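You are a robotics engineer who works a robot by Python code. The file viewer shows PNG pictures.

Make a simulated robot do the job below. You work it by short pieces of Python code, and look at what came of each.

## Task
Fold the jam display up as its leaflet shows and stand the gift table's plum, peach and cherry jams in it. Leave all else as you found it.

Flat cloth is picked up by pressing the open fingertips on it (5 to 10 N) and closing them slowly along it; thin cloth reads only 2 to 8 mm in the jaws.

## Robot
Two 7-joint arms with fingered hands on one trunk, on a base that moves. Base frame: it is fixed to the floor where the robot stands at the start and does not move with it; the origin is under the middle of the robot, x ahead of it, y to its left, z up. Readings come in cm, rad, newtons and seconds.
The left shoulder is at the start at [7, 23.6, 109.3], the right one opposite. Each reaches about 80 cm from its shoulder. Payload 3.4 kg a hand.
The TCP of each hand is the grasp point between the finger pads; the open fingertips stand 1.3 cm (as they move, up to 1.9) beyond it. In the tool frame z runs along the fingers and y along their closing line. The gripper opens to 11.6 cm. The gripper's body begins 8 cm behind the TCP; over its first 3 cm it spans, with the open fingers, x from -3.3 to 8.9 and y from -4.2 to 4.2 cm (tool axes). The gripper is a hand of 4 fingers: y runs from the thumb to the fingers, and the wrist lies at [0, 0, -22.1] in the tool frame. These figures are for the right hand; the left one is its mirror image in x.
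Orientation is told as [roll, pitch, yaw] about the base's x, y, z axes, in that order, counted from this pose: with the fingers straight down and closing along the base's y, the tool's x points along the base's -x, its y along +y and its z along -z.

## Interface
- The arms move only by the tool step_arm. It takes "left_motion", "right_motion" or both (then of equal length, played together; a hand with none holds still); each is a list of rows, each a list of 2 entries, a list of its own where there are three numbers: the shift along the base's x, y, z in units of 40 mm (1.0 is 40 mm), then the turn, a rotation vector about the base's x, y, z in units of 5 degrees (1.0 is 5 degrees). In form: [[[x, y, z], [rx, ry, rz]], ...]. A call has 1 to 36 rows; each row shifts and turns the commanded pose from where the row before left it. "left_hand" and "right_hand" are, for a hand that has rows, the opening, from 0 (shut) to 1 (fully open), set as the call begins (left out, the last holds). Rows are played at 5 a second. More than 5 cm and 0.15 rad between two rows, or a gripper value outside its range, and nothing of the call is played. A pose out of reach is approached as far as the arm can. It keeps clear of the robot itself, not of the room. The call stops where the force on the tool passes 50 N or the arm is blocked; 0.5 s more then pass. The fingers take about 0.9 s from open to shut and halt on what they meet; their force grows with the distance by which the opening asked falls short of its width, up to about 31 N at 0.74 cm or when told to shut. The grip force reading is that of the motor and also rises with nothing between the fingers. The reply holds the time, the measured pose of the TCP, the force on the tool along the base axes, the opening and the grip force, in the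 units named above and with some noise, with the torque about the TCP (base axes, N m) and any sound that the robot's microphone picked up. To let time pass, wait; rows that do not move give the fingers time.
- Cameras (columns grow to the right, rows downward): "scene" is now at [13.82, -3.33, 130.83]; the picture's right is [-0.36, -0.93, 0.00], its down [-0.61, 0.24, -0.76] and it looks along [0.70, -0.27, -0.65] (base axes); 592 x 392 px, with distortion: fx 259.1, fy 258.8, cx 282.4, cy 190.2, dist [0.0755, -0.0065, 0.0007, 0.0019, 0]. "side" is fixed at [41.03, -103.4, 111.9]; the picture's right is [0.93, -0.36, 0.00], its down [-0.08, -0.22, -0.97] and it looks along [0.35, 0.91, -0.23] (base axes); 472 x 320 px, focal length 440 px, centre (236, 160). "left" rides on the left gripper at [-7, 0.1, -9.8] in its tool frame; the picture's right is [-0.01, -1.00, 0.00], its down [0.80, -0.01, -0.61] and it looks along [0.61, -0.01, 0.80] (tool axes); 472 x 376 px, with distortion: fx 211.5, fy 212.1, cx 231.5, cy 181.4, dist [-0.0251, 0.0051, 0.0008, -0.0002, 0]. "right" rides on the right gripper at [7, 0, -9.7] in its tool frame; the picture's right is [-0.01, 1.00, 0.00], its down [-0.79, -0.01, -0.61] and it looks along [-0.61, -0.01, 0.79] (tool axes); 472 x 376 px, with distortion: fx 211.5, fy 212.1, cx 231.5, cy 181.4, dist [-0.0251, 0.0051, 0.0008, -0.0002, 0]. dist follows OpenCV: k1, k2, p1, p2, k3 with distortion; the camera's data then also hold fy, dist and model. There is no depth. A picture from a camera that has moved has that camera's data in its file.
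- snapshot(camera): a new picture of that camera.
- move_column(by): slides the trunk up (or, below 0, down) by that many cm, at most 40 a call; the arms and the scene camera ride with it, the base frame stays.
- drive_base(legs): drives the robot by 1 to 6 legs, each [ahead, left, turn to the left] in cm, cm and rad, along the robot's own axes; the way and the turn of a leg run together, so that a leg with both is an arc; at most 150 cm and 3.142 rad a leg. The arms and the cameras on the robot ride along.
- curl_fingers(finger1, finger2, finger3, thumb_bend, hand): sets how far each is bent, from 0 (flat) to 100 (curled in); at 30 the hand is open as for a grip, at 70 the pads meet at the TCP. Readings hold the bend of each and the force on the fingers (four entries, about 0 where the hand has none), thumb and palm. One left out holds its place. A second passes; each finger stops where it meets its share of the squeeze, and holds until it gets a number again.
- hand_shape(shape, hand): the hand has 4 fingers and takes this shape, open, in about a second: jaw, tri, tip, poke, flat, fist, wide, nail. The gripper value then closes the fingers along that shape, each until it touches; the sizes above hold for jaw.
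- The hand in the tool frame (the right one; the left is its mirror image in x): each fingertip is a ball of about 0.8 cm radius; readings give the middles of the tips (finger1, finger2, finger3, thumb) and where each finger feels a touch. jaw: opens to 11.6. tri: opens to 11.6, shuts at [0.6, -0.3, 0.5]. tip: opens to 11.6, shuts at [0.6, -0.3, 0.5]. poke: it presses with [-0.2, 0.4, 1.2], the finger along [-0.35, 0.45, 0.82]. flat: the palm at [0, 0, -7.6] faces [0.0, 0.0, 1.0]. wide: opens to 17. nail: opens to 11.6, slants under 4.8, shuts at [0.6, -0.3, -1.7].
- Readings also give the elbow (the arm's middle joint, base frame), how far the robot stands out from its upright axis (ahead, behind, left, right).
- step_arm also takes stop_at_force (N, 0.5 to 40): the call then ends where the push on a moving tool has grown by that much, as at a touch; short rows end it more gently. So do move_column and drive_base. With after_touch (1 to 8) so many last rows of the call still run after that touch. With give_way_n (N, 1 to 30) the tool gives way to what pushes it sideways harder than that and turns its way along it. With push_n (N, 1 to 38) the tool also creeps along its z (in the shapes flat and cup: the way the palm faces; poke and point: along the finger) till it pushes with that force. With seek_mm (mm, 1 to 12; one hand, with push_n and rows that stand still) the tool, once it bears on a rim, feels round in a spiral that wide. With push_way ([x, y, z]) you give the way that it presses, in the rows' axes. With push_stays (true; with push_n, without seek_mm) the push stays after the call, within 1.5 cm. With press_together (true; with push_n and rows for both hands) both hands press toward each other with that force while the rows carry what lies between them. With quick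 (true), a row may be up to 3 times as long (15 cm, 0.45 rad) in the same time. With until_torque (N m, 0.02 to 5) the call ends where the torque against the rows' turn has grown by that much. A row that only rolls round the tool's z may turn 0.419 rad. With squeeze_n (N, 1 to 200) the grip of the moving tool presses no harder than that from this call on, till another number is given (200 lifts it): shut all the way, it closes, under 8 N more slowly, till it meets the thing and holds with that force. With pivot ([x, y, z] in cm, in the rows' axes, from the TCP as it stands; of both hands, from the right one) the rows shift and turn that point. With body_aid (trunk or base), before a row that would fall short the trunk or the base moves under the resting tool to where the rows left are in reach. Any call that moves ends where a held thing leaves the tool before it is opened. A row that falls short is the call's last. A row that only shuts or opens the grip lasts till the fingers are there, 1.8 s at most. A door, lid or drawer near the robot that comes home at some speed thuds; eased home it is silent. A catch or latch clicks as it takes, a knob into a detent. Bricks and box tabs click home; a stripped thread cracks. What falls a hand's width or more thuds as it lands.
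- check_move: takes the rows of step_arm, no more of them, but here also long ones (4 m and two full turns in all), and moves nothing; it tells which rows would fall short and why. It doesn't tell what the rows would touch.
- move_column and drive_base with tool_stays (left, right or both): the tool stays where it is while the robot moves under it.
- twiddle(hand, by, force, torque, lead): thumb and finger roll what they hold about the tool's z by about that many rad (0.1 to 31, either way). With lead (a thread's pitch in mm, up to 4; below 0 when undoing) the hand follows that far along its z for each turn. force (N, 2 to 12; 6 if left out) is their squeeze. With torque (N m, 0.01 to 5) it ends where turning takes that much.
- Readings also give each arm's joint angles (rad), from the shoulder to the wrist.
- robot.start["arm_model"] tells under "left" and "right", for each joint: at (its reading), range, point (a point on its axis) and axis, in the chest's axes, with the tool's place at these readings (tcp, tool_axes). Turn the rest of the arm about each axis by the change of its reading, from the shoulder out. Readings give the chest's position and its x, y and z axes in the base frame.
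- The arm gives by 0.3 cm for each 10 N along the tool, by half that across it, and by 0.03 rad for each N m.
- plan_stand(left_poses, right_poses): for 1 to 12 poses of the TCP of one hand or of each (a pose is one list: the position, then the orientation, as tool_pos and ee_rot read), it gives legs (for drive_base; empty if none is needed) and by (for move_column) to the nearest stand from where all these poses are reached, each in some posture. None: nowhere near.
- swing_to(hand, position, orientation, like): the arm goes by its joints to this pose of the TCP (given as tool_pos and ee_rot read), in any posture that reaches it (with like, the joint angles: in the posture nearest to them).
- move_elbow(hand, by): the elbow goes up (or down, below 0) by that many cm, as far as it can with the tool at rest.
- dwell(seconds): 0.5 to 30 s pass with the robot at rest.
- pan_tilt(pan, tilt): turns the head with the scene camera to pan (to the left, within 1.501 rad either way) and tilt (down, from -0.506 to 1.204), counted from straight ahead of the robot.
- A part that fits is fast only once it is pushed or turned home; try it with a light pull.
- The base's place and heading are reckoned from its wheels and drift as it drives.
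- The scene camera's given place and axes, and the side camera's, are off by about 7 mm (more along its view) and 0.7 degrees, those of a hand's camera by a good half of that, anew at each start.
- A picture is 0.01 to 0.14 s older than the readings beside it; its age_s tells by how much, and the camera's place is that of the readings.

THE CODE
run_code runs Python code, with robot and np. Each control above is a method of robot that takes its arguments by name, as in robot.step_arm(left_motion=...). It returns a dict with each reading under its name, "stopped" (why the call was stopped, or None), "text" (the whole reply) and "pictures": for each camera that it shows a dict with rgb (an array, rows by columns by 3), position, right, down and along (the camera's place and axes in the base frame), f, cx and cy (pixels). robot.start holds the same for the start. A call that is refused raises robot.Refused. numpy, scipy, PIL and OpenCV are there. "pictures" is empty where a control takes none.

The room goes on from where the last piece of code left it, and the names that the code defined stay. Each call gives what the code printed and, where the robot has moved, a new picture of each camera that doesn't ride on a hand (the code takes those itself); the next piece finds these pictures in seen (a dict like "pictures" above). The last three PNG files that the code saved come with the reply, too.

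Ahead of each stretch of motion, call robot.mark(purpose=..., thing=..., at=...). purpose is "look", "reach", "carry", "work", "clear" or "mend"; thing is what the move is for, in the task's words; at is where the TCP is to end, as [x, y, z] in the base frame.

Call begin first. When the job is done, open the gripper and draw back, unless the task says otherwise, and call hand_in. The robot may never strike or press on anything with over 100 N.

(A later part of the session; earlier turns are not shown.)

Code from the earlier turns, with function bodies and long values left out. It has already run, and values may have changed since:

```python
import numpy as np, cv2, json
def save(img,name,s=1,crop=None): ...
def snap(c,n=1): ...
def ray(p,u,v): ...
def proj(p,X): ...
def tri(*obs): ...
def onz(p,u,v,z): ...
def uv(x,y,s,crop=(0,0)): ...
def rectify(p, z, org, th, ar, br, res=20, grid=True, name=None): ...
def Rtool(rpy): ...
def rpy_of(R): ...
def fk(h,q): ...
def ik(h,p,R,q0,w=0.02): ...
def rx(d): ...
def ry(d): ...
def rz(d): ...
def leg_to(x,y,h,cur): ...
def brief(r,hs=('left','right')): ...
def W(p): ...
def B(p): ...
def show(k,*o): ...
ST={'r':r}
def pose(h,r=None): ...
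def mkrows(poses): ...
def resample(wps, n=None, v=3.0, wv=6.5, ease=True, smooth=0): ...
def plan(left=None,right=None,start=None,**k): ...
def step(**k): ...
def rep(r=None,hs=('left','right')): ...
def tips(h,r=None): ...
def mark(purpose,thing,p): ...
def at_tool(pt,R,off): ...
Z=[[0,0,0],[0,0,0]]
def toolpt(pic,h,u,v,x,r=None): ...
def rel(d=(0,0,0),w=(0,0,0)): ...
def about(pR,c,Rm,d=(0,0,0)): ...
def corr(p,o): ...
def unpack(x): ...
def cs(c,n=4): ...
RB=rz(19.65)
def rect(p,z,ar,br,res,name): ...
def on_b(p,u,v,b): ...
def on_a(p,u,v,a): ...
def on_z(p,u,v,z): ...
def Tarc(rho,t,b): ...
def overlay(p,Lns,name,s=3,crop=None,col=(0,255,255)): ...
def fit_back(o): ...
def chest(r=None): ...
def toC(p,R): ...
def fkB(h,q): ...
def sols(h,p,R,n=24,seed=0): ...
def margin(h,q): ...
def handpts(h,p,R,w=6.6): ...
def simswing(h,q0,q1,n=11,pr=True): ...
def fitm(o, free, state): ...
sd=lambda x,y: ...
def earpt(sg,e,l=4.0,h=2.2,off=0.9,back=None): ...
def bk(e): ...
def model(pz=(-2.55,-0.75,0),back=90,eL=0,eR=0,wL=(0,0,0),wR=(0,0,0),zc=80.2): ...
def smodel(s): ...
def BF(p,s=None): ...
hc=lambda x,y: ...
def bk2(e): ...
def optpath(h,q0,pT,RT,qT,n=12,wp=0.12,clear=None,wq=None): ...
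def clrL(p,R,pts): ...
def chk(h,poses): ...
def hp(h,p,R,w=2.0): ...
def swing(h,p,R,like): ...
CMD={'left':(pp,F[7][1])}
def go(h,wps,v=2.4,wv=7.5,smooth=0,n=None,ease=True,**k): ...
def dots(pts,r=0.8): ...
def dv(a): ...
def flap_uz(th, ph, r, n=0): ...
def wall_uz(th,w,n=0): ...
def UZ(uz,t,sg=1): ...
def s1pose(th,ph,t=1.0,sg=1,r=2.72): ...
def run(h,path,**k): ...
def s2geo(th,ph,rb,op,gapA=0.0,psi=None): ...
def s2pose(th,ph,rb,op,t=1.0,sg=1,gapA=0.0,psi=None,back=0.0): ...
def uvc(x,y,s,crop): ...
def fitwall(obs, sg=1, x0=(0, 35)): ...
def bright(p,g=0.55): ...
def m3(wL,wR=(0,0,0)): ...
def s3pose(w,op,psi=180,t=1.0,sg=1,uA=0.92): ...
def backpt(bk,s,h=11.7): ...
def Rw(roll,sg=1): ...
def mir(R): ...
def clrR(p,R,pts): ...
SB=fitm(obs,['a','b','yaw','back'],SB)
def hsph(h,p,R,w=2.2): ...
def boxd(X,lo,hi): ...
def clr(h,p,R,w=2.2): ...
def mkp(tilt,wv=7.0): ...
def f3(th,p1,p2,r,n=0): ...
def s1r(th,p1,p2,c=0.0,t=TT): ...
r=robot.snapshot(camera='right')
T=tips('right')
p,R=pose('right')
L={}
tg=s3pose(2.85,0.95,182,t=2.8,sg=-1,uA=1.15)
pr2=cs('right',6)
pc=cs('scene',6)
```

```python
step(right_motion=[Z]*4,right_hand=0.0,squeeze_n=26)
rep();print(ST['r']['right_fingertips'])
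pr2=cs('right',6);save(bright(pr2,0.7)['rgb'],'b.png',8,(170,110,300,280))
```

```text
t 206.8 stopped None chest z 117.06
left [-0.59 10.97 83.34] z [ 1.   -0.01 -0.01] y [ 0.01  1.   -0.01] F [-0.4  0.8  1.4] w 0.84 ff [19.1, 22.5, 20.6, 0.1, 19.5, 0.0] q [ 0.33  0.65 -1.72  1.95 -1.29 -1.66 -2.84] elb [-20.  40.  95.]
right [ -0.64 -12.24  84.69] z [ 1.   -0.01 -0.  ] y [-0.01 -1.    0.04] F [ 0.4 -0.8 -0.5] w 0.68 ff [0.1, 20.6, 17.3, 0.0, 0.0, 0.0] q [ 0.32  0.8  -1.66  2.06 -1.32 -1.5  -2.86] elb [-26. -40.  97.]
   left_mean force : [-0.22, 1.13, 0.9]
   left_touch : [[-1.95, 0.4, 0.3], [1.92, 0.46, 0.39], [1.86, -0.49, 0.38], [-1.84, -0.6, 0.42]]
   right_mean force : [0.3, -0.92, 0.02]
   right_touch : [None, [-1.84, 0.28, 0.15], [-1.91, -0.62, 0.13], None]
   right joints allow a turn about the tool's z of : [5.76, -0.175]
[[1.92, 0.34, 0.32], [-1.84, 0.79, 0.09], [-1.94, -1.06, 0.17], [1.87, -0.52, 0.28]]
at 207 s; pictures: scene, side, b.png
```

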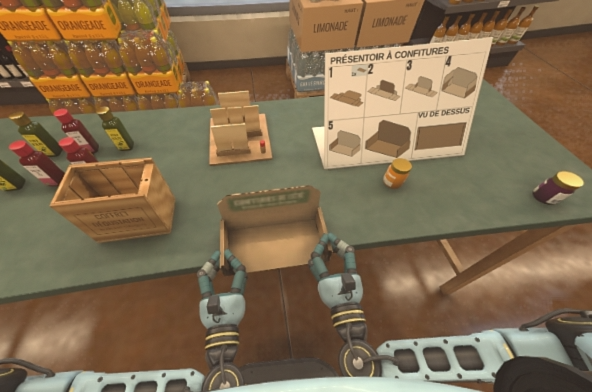

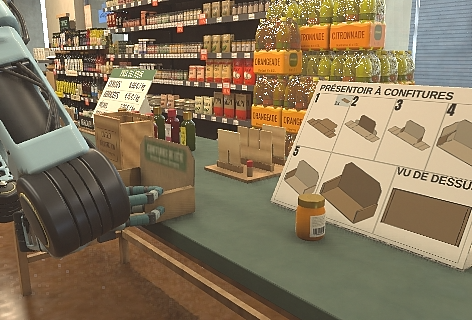

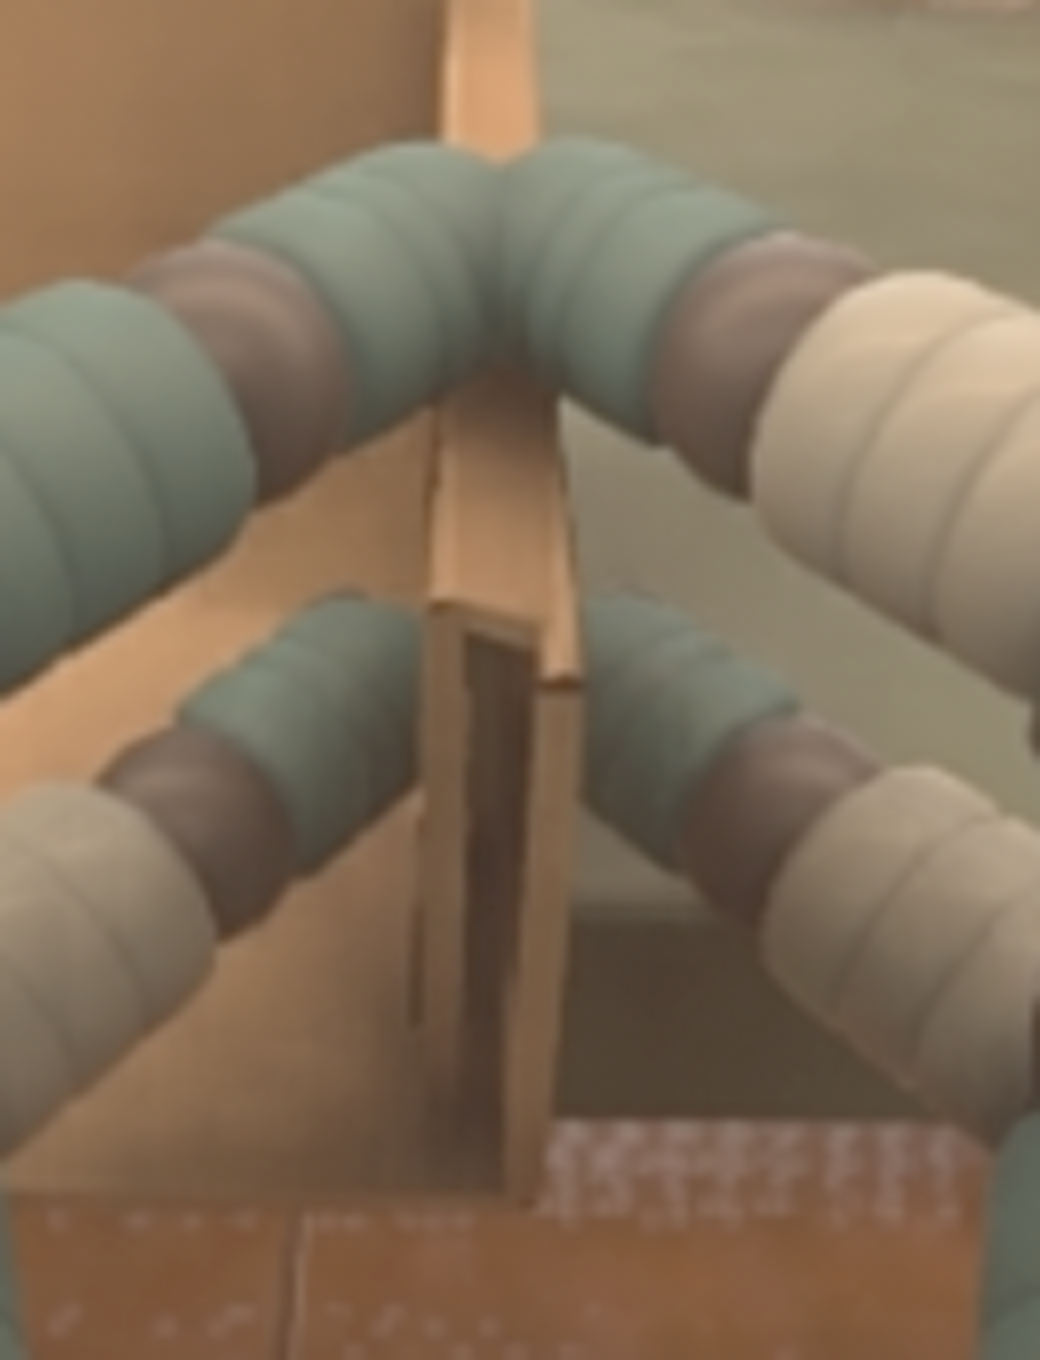

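```python
r=step(right_motion=[rel((0,0,-0.15))]*2+[Z]*5,right_hand=0.0,squeeze_n=10,push_n=28,push_way=[0,0,-1])
rep();print(ST['r']['right_fingertips'])
pr2=cs('right',6);save(bright(pr2,0.7)['rgb'],'b.png',8,(170,110,300,280))
```

```text
t 208.4 stopped None chest z 117.09
left [-0.75 10.98 83.33] z [ 1.   -0.01 -0.  ] y [ 0.01  1.   -0.01] F [-0.1 -1.9 -0.2] w 0.84 ff [18.3, 22.3, 20.6, 0.0, 21.2, 0.0] q [ 0.33  0.65 -1.72  1.95 -1.29 -1.66 -2.84] elb [-21.  39.  95.]
right [ -0.77 -12.11  84.14] z [ 1.   -0.01  0.01] y [-0.01 -1.    0.04] F [-1.7 -2.1 27.7] w 0.52 ff [17.5, 6.4, 3.9, 0.0, 15.3, 0.0] q [ 0.32  0.79 -1.66  2.01 -1.34 -1.5  -2.83] elb [-26. -39.  97.]
   left_mean force : [0.56, -0.78, -0.08]
   left_touch : [[-1.95, 0.38, 0.3], [1.89, 0.42, 0.42], [1.95, -0.53, 0.44], [-1.8, -0.65, 0.38]]
   right_mean force : [-1.03, -1.93, 26.63]
   right_touch : [[1.61, 0.15, 0.49], [-1.79, 0.39, 0.26], [-1.92, -0.54, 0.33], [1.65, -0.23, 0.46]]
   right joints allow a turn about the tool's z of : [5.76, -0.175]
   heard : click, click
[[1.91, 0.61, 0.42], [-1.9, 1.01, 0.27], [-1.97, -1.15, 0.11], [1.98, -0.53, 0.46]]
at 208 s; pictures: scene, side, b.png
```

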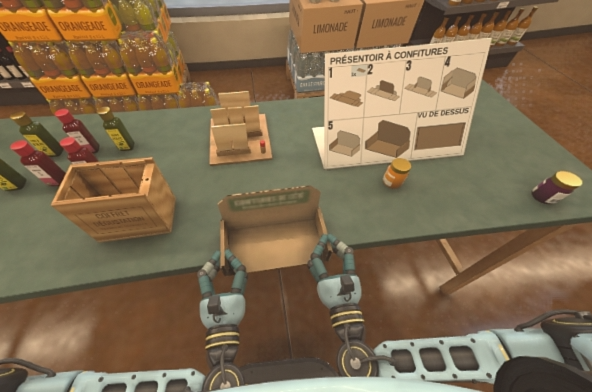

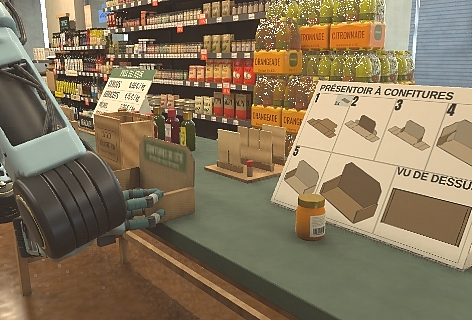

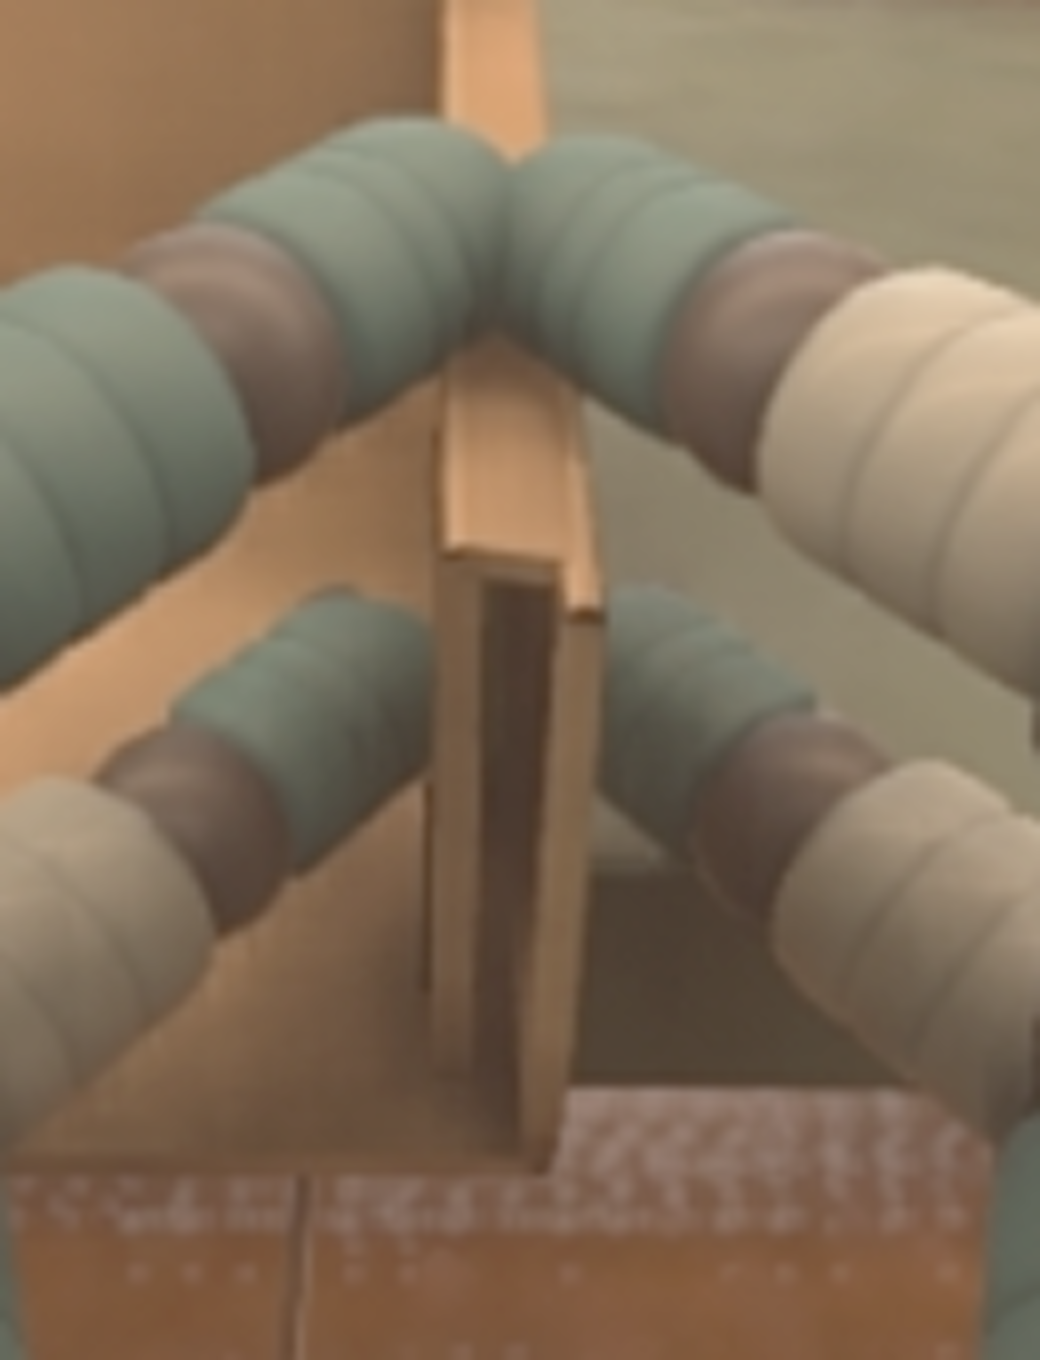

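```python
mark('carry','jam display, back onto the table',(6.2,-12.1,84.3))
da=[0.5,1.1,1.5,1.5,1.3,0.7,0.3];dz=[0.1,0.12,0.05,0,-0.05,-0.12,-0.1]
rr=[rel((0,0,0.5)),rel((0,0,0.5))]+[rel((a_,0,z_)) for a_,z_ in zip(da,dz)]
ll=[Z,Z]+[rel((a_,0,z_)) for a_,z_ in zip(da,dz)]
print(robot.check_move(left_motion=ll,right_motion=rr)['text'].split('\n')[0])
step(left_motion=ll,right_motion=rr)
rep()
SB.update(a=SB['a']+6.95,eR=90,tR=90,fR=180)
pc=cs('scene',6);overlay(pc,m3((90,80,100),(90,80,100)),'c.png',6,(190,130,390,290))
psd=cs('side',6);overlay(psd,m3((90,80,100),(90,80,100)),'b.png',6,(70,110,270,260))
```

```text
every row is in reach
t 210.8 stopped None chest z 117.21
left [ 6.22 10.89 83.34] z [ 1.   -0.01 -0.01] y [ 0.01  1.   -0.01] F [ 0.1  2.3 -1.5] w 0.84 ff [18.6, 23.5, 20.4, 0.0, 19.7, 0.0] q [ 0.42  0.65 -1.62  1.88 -1.16 -1.52 -2.81] elb [-18.  39.  96.]
right [  6.23 -12.25  84.33] z [ 1.   -0.01 -0.  ] y [-0.01 -1.    0.04] F [-1.6 -1.9  3.3] w 0.52 ff [0.0, 5.6, 3.2, 0.0, 0.0, 0.1] q [ 0.41  0.75 -1.56  1.94 -1.2  -1.36 -2.83] elb [-24. -39.  97.]
   left_touch : [[-1.93, 0.44, 0.37], [1.85, 0.38, 0.43], [1.93, -0.56, 0.37], [-1.81, -0.63, 0.41]]
   right_touch : [None, [-1.75, 0.46, 0.24], [-1.87, -0.61, 0.25], None]
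   left joints allow a turn about the tool's z of : [0.175, -5.76]
   right joints allow a turn about the tool's z of : [5.934, -0.175]
at 211 s; pictures: scene, side, c.png, b.png
```

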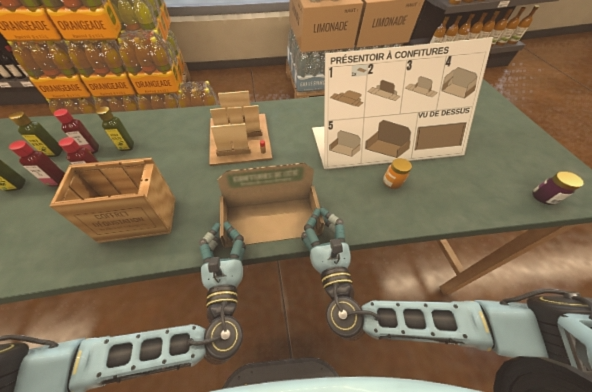

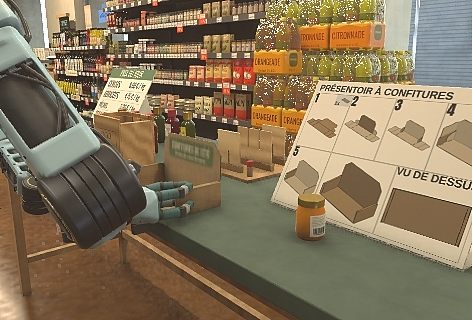

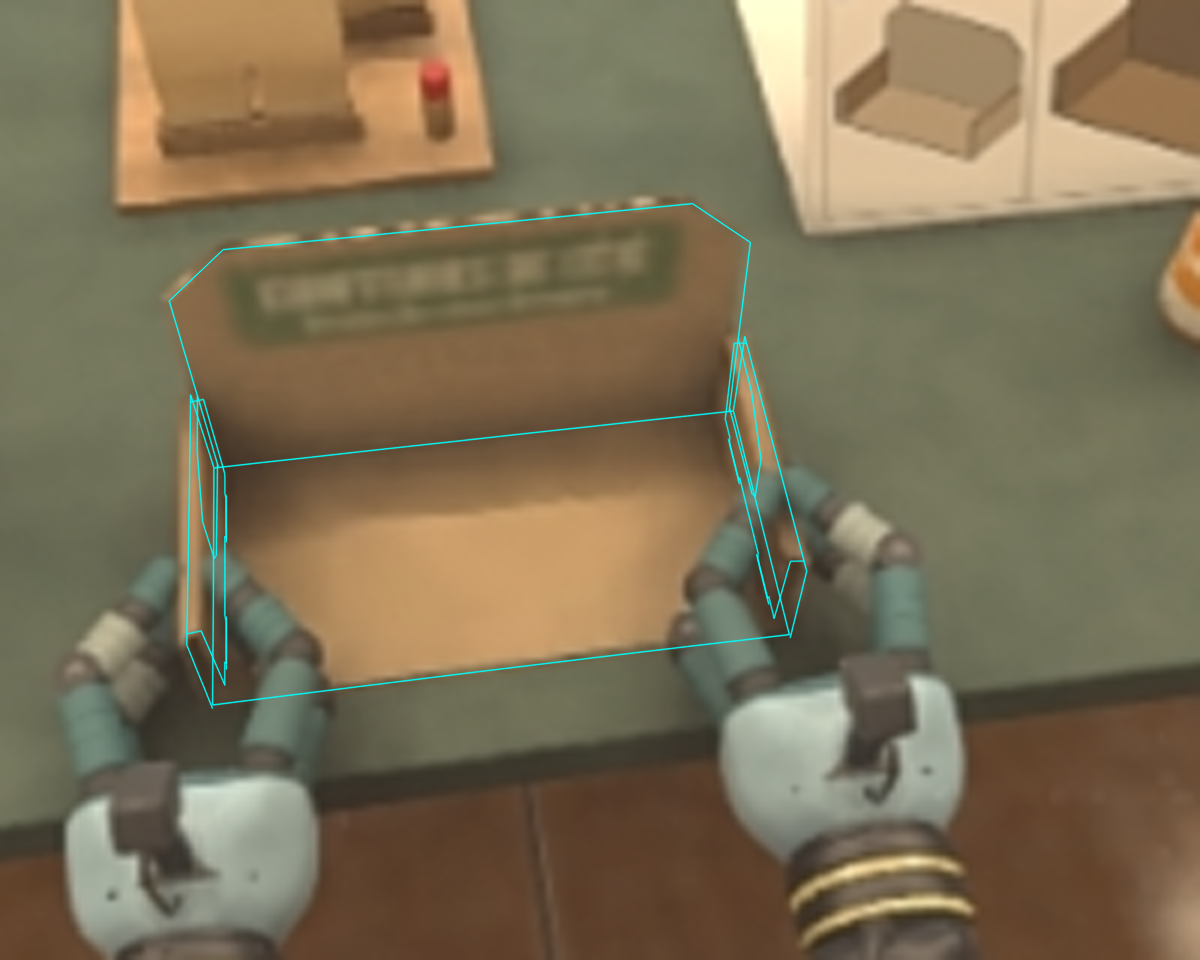

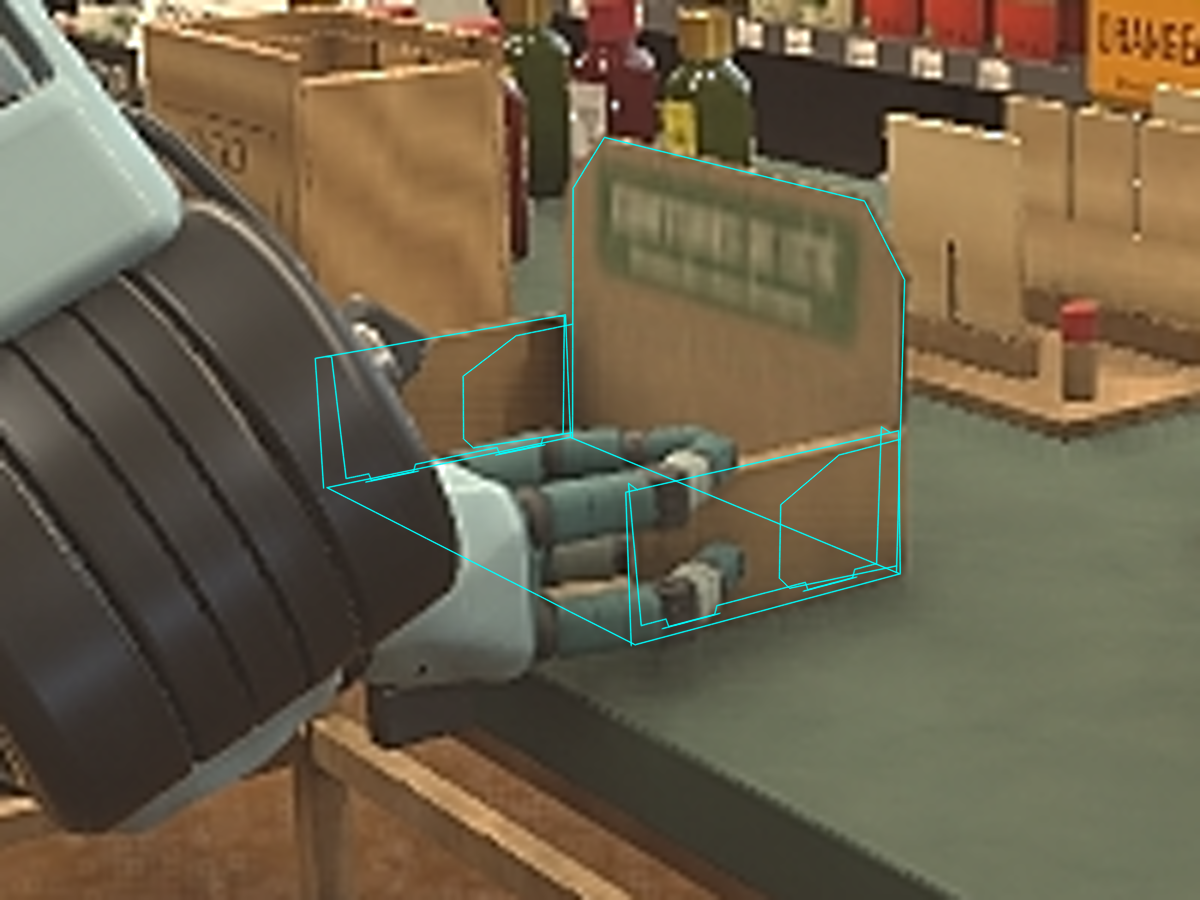

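```python
pc=cs('scene',12);psd=cs('side',12)
save(pc['rgb'],'a.png',5,(300,20,592,240))
save(psd['rgb'],'b.png',5,(240,60,472,290))
save(pc['rgb'],'c.png',5,(0,70,300,260))
```

```text
at 211 s; pictures: a.png, b.png, c.png
```

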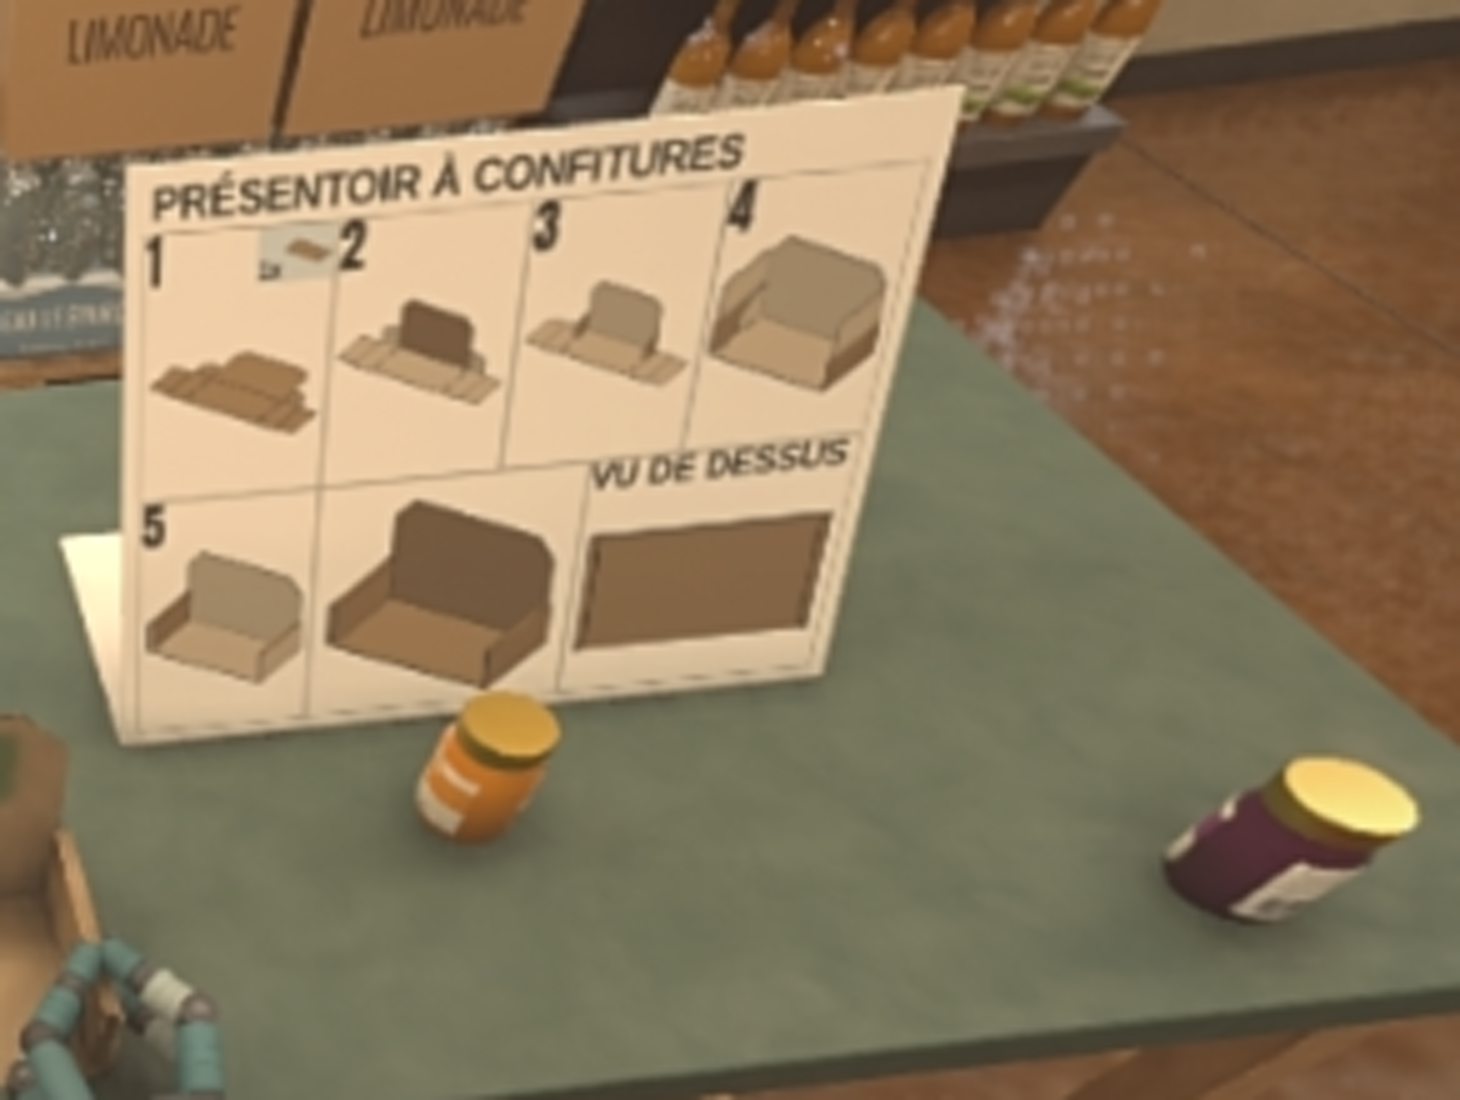

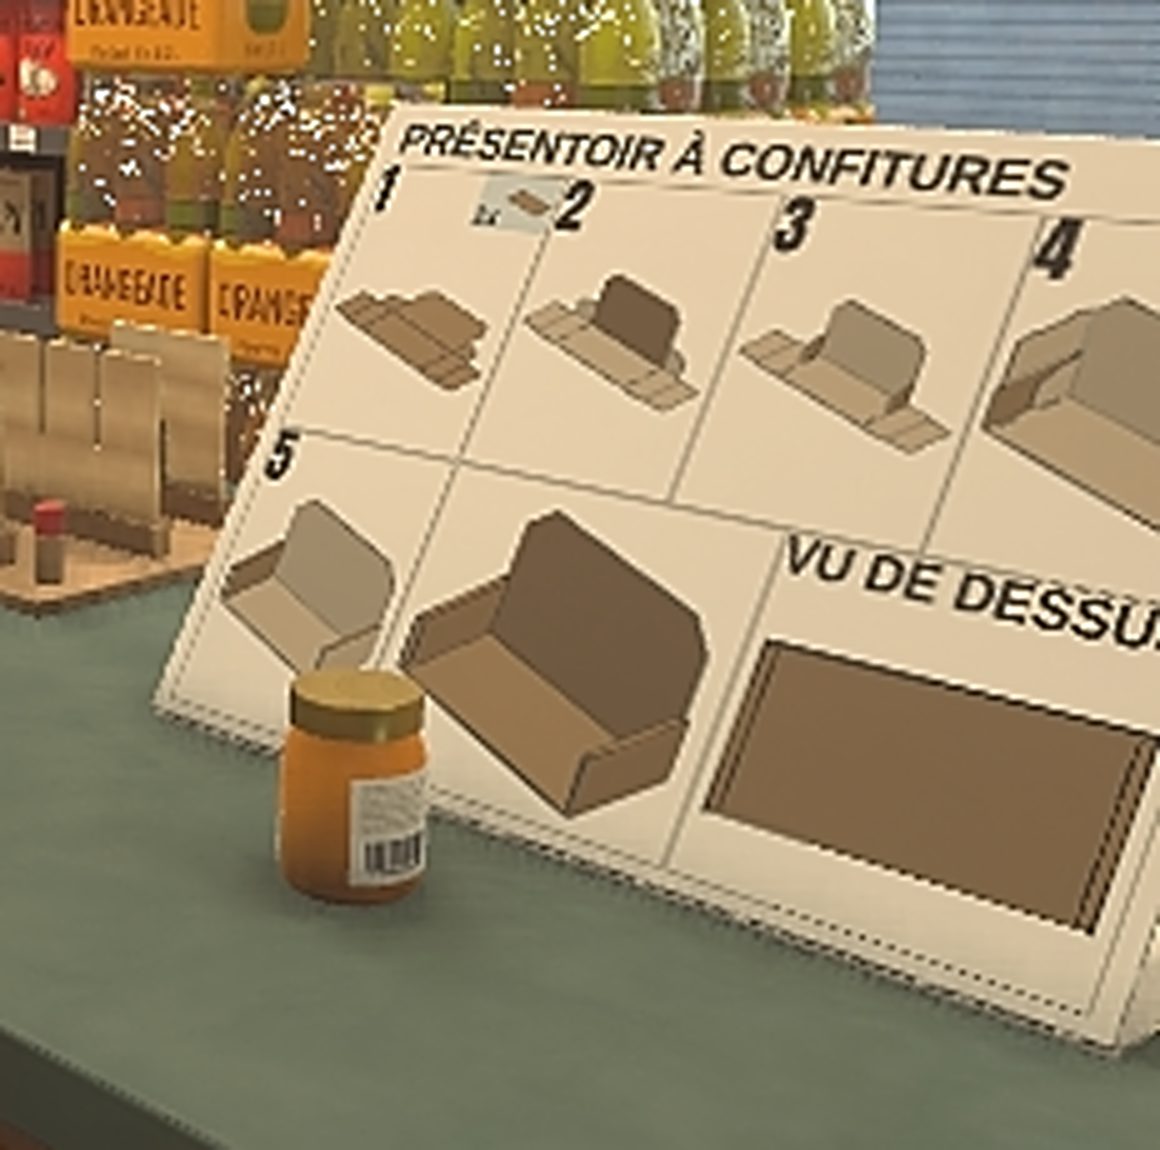

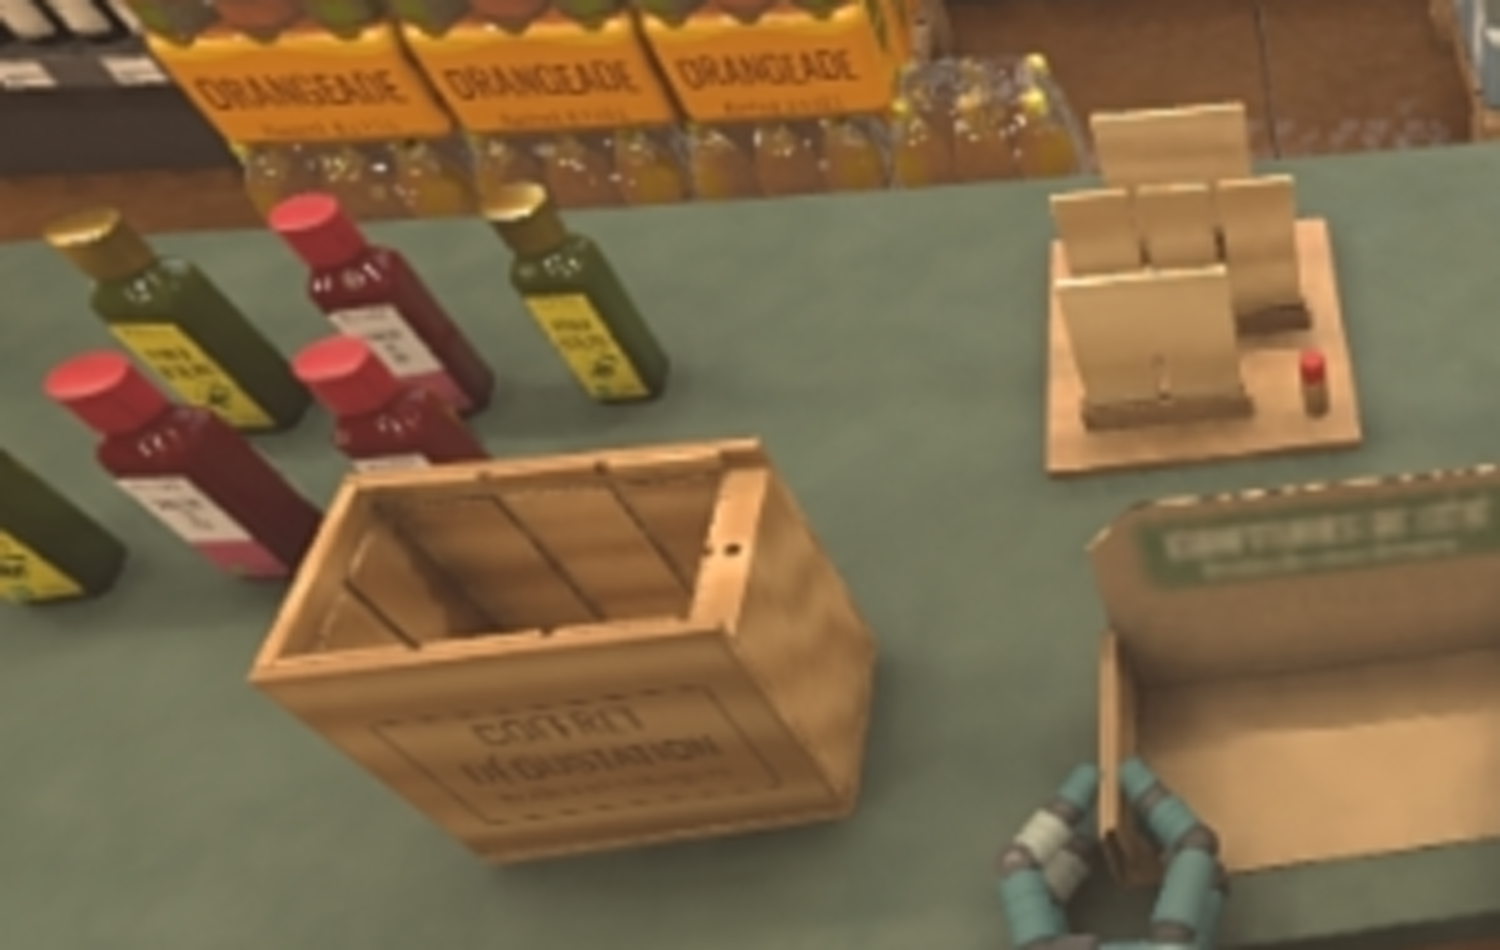

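```python
mark('look','plum, peach and cherry jams',pose('right')[0])
r=robot.pan_tilt(pan=-0.75,tilt=0.62);ST['r']=r
pc2=cs('scene',12)
save(pc2['rgb'],'a.png',2.6)
```

```text
at 212 s; pictures: scene, side, a.png
```

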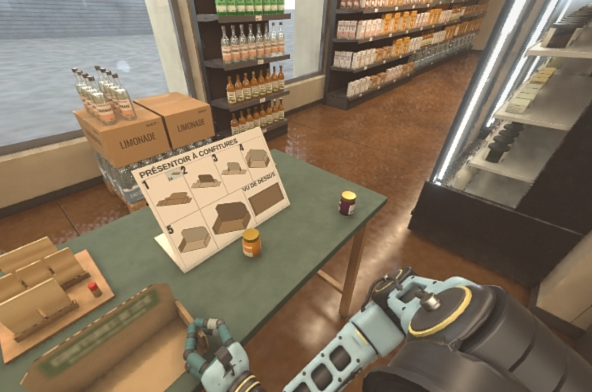

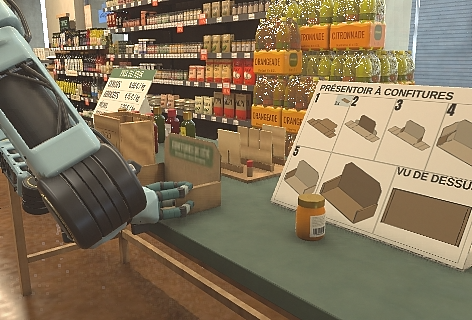

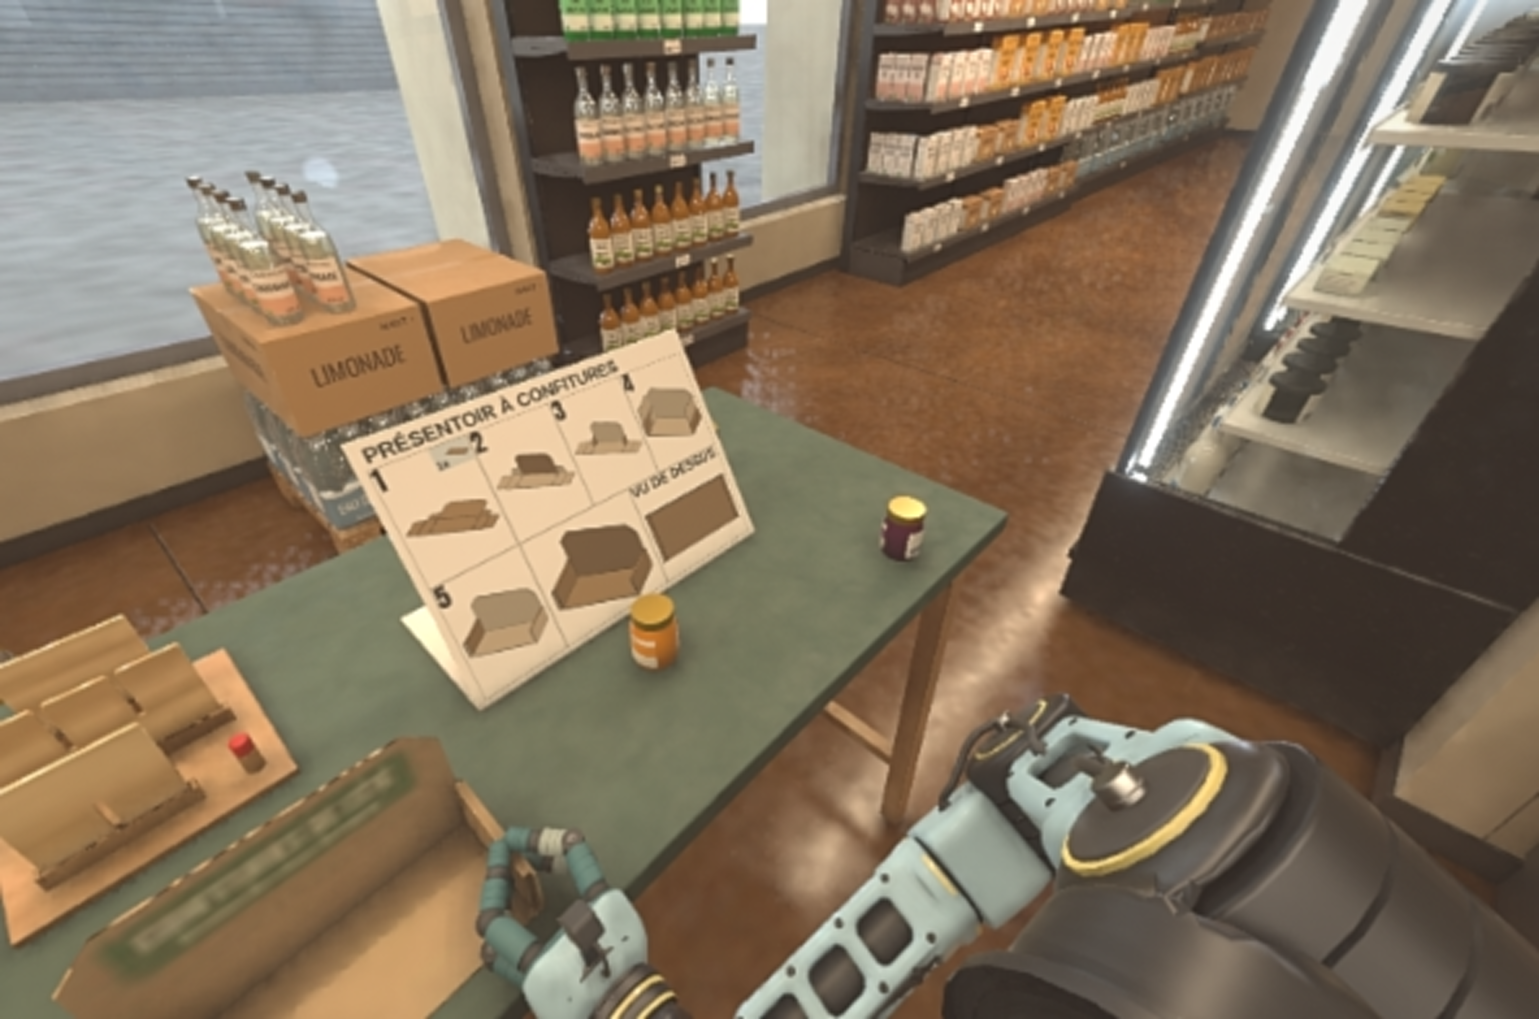

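```python
P0=robot.start['pictures']
print(P0.keys())
save(P0['scene']['rgb'],'a.png',2.6)
pics={k:v for k,v in globals().items() if isinstance(v,dict) and 'rgb' in v}
for k,v in pics.items(): print(k,v['rgb'].shape,B(v['position']).round(0),(RB.T@np.array(v['along'])).round(2))
save(P0['left']['rgb'],'b.png',2.5) if 'left' in P0 else None
save(P0['right']['rgb'],'c.png',2.5) if 'right' in P0 else None
```

```text
dict_keys(['scene', 'right', 'left', 'side'])
S0 (320, 472, 3) [-42. -85. 112.] [ 0.64  0.73 -0.23]
C0 (392, 592, 3) [-34.  18. 131.] [ 0.57 -0.5  -0.65]
L0 (376, 472, 3) [  8.  19. 104.] [-0.58  0.2  -0.79]
pc (392, 592, 3) [-25.   1. 138.] [ 0.6  -0.09 -0.8 ]
L1 (376, 472, 3) [ 17.  10. 112.] [-0.61  0.03 -0.79]
R1 (376, 472, 3) [ -8. -17. 113.] [ 0.6  -0.04 -0.8 ]
C3 (392, 592, 3) [-24.   1. 137.] [ 0.6  -0.09 -0.8 ]
L2 (376, 472, 3) [ 7.  3. 96.] [ 0.3  -0.02 -0.95]
R2 (376, 472, 3) [ 17. -14.  95.] [ 0.8   0.2  -0.57]
L3 (376, 472, 3) [ 7.  3. 94.] [ 0.3  -0.03 -0.95]
S3 (320, 472, 3) [-42. -85. 112.] [ 0.64  0.73 -0.23]
R4 (376, 472, 3) [ 15. -16.  90.] [ 0.84  0.18 -0.51]
L4 (376, 472, 3) [ 7.  3. 94.] [ 0.3  -0.03 -0.95]
R5 (376, 472, 3) [ 12. -14.  88.] [ 0.98  0.15 -0.14]
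L5 (376, 472, 3) [ 7.  3. 94.] [ 0.3  -0.03 -0.95]
C5 (392, 592, 3) [-24.   1. 137.] [ 0.6  -0.09 -0.8 ]
L6 (376, 472, 3) [-1. -0. 93.] [ 0.31 -0.   -0.95]
C6 (392, 592, 3) [-25.   1. 138.] [ 0.6  -0.09 -0.8 ]
L7 (376, 472, 3) [ 4. 26. 91.] [ 0.   -0.61 -0.79]
R7 (376, 472, 3) [-4. -5. 92.] [ 0.61 -0.01 -0.79]
S7 (320, 472, 3) [-42. -85. 112.] [ 0.63  0.74 -0.23]
C7 (392, 592, 3) [-25.   1. 138.] [ 0.6  -0.09 -0.79]
R8 (376, 472, 3) [  6. -18.  98.] [ 0.66  0.65 -0.37]
L8 (376, 472, 3) [-6.  0. 91.] [ 0.66 -0.   -0.75]
psd (320, 472, 3) [-42. -85. 112.] [ 0.63  0.74 -0.23]
pl (376, 472, 3) [-10.  11.  90.] [ 0.79 -0.02 -0.61]
pl1 (376, 472, 3) [-22.  20.  83.] [ 1.   -0.04 -0.06]
pl2 (376, 472, 3) [-14.  12.  80.] [ 0.74  0.67 -0.  ]
im (376, 472, 3) [-15.  23.  74.] [ 0.83 -0.31  0.47]
pr_ (376, 472, 3) [-14. -26.  93.] [ 0.56  0.59 -0.58]
pr1 (376, 472, 3) [-23. -20.  84.] [ 1.    0.04 -0.06]
pr2 (376, 472, 3) [-11. -12.  91.] [ 0.8  -0.03 -0.59]
pc2 (392, 592, 3) [-26.  -4. 140.] [ 0.56 -0.59 -0.58]
at 212 s; pictures: a.png, b.png, c.png
```

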